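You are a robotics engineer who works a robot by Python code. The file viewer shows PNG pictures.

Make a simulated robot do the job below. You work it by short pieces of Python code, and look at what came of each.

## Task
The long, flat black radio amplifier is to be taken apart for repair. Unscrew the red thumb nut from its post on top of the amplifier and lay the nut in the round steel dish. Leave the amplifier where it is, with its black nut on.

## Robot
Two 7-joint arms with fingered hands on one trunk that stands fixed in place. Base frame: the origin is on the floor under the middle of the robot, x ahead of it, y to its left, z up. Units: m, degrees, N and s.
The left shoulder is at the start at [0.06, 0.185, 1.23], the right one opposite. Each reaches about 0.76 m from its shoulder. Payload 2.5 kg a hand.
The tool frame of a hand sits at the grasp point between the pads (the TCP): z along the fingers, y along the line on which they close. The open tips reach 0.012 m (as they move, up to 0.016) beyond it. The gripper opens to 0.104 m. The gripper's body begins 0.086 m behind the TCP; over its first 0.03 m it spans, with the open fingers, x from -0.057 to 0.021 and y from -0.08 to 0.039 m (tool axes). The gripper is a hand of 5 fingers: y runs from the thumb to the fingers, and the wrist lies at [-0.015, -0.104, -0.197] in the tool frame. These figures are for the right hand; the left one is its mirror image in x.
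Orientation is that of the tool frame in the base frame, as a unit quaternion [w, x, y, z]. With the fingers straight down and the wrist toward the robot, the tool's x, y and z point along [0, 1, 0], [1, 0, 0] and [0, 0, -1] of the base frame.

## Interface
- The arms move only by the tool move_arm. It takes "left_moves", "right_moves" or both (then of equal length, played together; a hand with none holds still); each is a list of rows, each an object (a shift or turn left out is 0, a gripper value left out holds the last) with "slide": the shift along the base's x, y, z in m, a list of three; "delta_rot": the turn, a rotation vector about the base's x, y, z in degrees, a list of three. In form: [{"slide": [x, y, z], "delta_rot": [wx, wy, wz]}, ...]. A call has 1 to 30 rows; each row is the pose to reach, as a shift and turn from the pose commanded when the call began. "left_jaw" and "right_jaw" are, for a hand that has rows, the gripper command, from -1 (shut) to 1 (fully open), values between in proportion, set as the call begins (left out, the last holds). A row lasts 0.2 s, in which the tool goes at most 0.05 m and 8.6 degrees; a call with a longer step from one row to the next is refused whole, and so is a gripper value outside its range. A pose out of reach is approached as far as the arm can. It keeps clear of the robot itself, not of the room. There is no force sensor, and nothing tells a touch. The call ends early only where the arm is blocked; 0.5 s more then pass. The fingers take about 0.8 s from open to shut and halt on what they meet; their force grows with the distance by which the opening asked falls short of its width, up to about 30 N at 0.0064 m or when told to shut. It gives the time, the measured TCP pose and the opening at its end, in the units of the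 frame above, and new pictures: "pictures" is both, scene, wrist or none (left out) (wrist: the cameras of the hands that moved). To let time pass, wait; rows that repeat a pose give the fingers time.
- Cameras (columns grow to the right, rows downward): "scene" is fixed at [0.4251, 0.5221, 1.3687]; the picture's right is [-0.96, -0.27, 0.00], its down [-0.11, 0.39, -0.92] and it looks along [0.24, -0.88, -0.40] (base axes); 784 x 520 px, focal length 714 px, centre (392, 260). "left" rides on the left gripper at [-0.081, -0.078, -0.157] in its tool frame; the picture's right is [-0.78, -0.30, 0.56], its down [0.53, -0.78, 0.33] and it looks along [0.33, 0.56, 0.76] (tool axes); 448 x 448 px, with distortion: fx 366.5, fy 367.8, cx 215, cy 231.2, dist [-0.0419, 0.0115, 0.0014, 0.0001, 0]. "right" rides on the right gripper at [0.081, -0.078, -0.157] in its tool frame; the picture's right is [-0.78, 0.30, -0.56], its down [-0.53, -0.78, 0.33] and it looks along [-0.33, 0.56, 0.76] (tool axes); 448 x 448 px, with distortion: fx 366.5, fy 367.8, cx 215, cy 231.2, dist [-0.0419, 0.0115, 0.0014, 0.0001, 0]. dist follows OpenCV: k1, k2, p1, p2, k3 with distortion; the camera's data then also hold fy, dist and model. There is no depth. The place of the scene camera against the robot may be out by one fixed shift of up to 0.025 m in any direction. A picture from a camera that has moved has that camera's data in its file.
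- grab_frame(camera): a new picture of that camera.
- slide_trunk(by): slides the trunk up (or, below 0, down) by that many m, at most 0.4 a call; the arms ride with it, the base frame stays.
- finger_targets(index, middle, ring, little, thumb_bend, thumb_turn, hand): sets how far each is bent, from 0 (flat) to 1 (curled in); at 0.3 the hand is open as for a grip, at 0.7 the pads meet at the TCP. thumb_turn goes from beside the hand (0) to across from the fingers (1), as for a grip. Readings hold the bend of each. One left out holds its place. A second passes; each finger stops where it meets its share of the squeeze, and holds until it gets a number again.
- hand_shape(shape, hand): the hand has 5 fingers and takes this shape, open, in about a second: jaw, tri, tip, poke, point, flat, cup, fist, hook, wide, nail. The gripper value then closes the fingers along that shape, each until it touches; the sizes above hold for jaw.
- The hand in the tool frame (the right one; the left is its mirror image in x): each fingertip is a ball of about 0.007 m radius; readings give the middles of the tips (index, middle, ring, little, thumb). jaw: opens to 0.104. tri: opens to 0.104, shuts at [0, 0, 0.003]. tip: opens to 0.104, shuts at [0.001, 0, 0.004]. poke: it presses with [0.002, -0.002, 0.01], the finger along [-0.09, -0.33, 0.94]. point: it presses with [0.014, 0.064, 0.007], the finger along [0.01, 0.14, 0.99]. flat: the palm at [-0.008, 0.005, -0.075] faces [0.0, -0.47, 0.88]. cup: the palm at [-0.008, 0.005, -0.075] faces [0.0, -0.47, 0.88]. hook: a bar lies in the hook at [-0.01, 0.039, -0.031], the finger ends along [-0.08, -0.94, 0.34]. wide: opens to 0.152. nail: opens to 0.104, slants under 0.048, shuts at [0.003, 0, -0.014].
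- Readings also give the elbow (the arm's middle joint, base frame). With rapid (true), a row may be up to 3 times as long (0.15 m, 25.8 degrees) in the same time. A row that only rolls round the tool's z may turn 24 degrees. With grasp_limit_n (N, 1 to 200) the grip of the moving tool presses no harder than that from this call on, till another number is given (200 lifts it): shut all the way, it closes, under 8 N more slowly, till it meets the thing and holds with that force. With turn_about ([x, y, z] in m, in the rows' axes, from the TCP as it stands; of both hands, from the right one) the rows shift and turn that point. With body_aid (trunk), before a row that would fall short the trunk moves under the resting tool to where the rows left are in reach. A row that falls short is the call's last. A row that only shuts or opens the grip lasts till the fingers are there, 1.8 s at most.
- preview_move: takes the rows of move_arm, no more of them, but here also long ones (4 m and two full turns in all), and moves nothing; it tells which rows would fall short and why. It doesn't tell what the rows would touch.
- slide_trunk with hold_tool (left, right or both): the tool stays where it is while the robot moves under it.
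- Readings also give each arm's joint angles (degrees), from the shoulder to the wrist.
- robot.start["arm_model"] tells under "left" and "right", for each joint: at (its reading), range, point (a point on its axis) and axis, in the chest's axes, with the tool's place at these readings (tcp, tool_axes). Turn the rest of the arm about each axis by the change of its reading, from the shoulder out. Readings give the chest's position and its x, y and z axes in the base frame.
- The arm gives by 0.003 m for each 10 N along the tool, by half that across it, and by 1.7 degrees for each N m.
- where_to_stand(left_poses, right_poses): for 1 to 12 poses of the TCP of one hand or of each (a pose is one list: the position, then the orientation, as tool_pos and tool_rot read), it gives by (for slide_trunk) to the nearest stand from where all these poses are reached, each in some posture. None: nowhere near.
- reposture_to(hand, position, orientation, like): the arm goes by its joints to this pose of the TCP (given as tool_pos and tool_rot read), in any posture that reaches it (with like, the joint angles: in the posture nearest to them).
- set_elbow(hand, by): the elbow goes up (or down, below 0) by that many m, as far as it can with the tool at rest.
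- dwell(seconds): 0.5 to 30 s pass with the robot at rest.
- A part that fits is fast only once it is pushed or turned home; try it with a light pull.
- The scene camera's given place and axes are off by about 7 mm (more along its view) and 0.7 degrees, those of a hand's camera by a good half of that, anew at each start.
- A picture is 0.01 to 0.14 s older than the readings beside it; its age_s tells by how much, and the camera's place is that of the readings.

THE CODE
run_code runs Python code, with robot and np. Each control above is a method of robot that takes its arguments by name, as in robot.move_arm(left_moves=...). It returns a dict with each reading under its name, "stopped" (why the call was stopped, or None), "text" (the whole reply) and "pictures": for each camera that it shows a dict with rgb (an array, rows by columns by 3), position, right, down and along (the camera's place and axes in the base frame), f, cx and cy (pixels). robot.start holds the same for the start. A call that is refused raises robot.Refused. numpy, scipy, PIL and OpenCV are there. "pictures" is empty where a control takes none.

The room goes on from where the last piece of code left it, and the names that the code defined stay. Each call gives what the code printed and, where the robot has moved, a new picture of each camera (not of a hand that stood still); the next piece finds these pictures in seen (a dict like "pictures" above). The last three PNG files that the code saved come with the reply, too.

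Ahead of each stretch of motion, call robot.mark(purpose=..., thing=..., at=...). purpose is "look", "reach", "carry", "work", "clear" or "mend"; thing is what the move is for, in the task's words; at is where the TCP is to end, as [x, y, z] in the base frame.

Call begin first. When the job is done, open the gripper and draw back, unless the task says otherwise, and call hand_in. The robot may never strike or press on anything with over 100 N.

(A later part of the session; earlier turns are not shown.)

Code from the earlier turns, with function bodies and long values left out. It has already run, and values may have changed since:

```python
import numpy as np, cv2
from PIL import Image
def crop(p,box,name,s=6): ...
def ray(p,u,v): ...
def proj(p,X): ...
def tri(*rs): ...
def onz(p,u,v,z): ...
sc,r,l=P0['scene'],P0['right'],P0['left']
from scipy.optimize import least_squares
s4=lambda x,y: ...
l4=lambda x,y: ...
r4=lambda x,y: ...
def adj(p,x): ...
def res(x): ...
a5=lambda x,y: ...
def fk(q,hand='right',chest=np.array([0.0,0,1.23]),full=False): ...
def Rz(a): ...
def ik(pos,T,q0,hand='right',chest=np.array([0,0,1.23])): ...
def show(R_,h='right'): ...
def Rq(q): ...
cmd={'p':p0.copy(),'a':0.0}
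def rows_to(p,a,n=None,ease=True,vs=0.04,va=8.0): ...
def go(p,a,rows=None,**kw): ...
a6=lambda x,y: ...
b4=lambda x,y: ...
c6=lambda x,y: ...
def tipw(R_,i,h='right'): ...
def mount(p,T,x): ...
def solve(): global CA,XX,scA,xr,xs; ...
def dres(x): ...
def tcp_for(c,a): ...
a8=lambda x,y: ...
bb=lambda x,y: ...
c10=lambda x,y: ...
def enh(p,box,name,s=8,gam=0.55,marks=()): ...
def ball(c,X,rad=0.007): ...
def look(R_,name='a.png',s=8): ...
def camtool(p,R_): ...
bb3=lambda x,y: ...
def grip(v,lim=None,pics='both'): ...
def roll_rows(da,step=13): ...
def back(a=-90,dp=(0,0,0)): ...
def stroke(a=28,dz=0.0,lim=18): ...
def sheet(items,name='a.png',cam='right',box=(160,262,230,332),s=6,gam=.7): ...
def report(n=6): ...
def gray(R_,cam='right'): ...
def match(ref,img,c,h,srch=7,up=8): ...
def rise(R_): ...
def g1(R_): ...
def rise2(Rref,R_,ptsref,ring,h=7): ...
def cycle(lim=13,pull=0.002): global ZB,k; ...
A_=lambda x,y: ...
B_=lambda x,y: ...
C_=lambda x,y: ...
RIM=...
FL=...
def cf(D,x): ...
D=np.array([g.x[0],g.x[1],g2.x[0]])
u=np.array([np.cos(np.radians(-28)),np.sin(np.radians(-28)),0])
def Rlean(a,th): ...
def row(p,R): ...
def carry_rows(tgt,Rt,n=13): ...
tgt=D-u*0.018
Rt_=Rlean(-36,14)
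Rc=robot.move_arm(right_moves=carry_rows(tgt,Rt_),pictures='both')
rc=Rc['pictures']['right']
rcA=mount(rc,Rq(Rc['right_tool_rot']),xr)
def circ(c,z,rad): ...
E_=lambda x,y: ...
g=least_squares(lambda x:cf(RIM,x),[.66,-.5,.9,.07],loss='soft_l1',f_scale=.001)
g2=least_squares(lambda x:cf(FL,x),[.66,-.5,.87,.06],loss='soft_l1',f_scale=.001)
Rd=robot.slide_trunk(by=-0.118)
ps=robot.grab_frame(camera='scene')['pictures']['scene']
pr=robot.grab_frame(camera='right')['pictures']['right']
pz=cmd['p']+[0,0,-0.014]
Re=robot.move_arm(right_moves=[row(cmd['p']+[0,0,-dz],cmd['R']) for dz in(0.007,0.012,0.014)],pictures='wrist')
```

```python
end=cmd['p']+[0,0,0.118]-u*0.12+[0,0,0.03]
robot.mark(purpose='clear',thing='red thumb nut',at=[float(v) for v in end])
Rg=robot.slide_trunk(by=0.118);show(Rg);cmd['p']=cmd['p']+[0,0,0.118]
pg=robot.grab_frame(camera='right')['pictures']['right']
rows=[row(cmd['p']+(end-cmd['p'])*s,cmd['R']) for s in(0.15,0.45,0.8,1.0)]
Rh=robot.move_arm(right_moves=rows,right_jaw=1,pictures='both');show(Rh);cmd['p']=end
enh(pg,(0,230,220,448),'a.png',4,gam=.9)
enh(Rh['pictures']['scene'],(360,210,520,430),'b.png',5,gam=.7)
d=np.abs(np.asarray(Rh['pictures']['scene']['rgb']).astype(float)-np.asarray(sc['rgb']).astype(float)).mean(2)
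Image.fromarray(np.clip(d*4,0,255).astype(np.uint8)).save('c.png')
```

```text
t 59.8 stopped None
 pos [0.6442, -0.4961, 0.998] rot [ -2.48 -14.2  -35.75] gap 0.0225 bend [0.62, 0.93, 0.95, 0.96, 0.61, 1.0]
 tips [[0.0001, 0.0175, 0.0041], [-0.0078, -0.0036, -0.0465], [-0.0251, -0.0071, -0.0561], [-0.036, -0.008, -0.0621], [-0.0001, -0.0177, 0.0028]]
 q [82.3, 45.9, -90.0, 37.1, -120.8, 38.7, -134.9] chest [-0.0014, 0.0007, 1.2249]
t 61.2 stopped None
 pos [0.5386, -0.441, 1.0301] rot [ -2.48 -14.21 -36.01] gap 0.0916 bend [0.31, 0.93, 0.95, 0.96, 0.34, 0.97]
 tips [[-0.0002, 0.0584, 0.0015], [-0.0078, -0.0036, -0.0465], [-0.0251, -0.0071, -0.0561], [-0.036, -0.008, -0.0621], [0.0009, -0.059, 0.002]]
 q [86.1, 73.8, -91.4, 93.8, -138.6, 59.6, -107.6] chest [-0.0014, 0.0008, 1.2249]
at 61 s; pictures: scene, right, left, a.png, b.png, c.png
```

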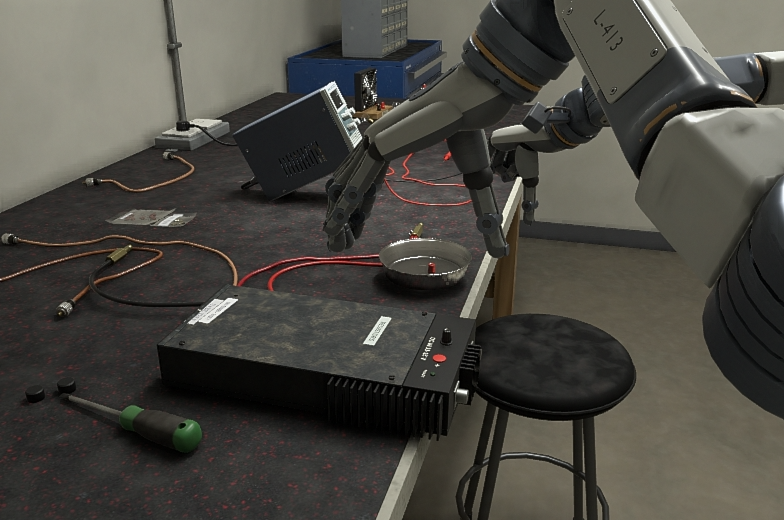

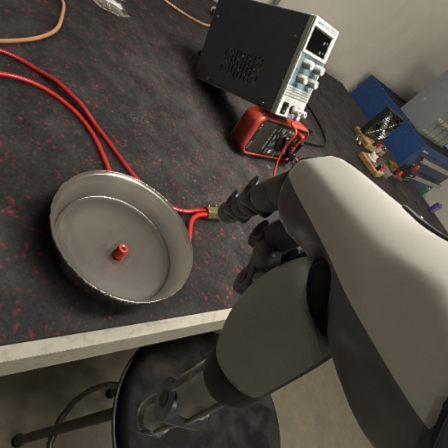

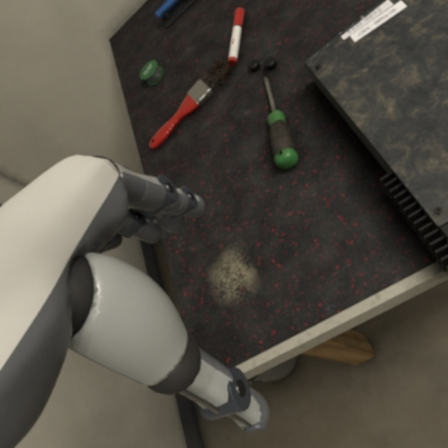

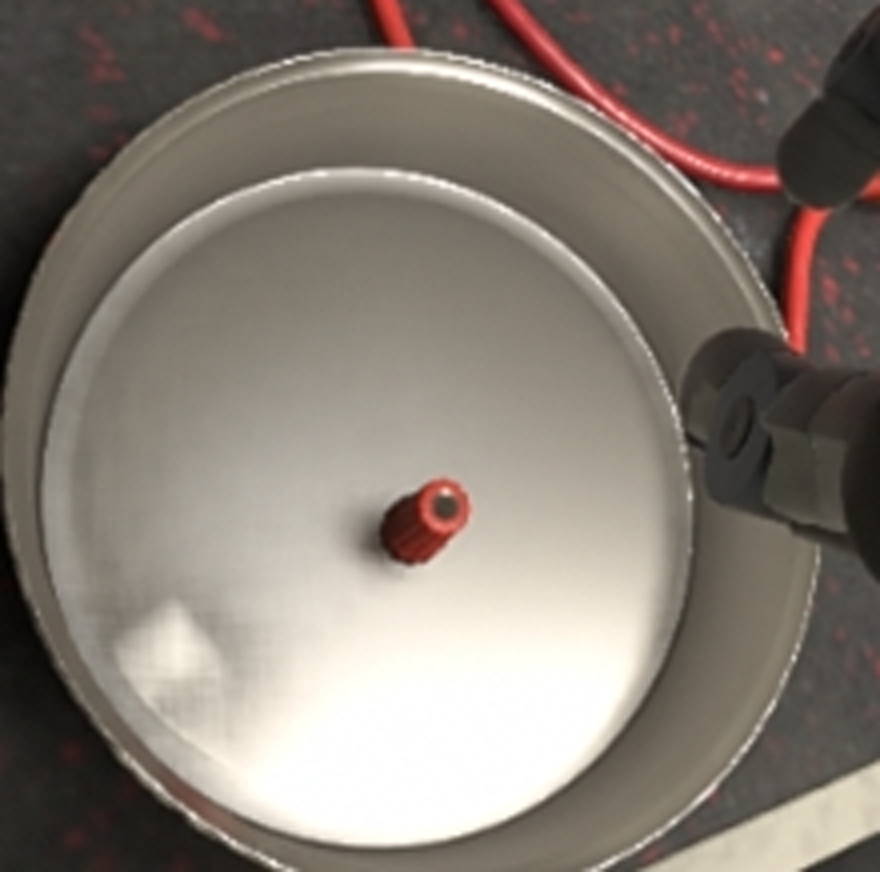

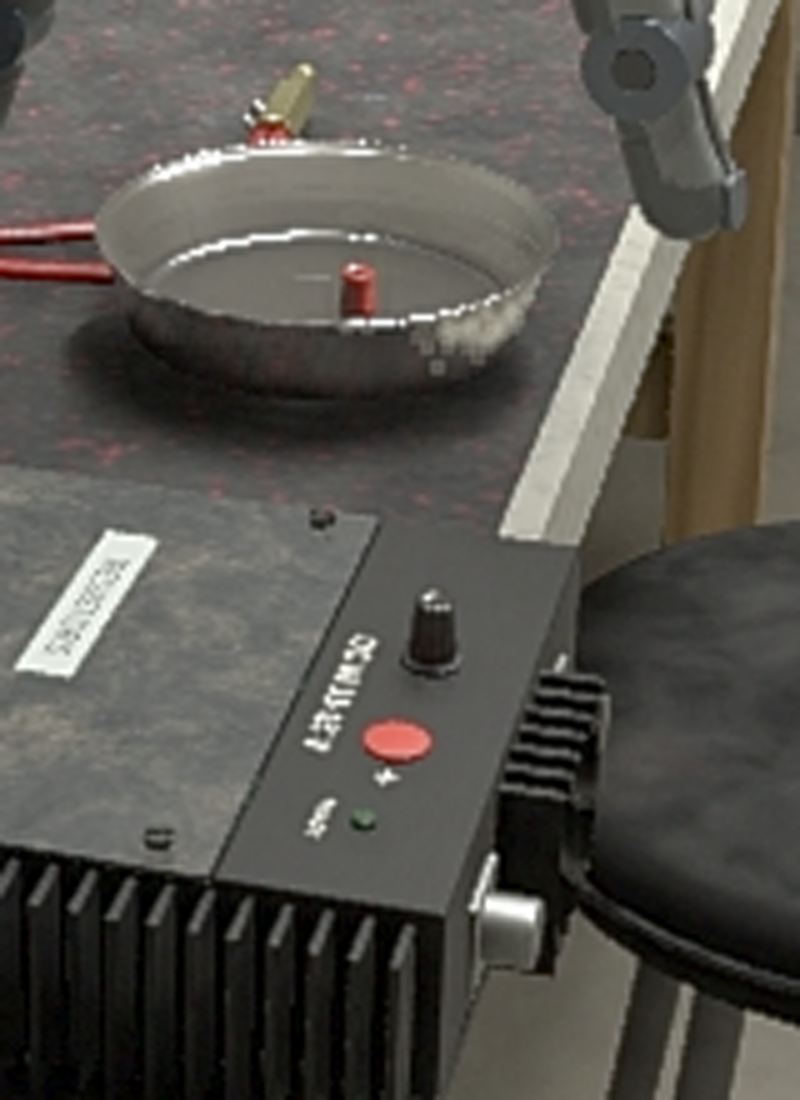

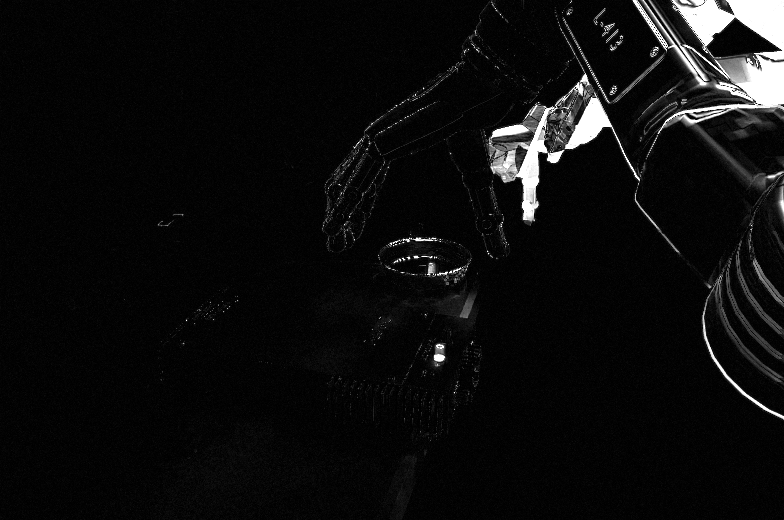

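Request:
hand_in()

```text
Handed in.
```

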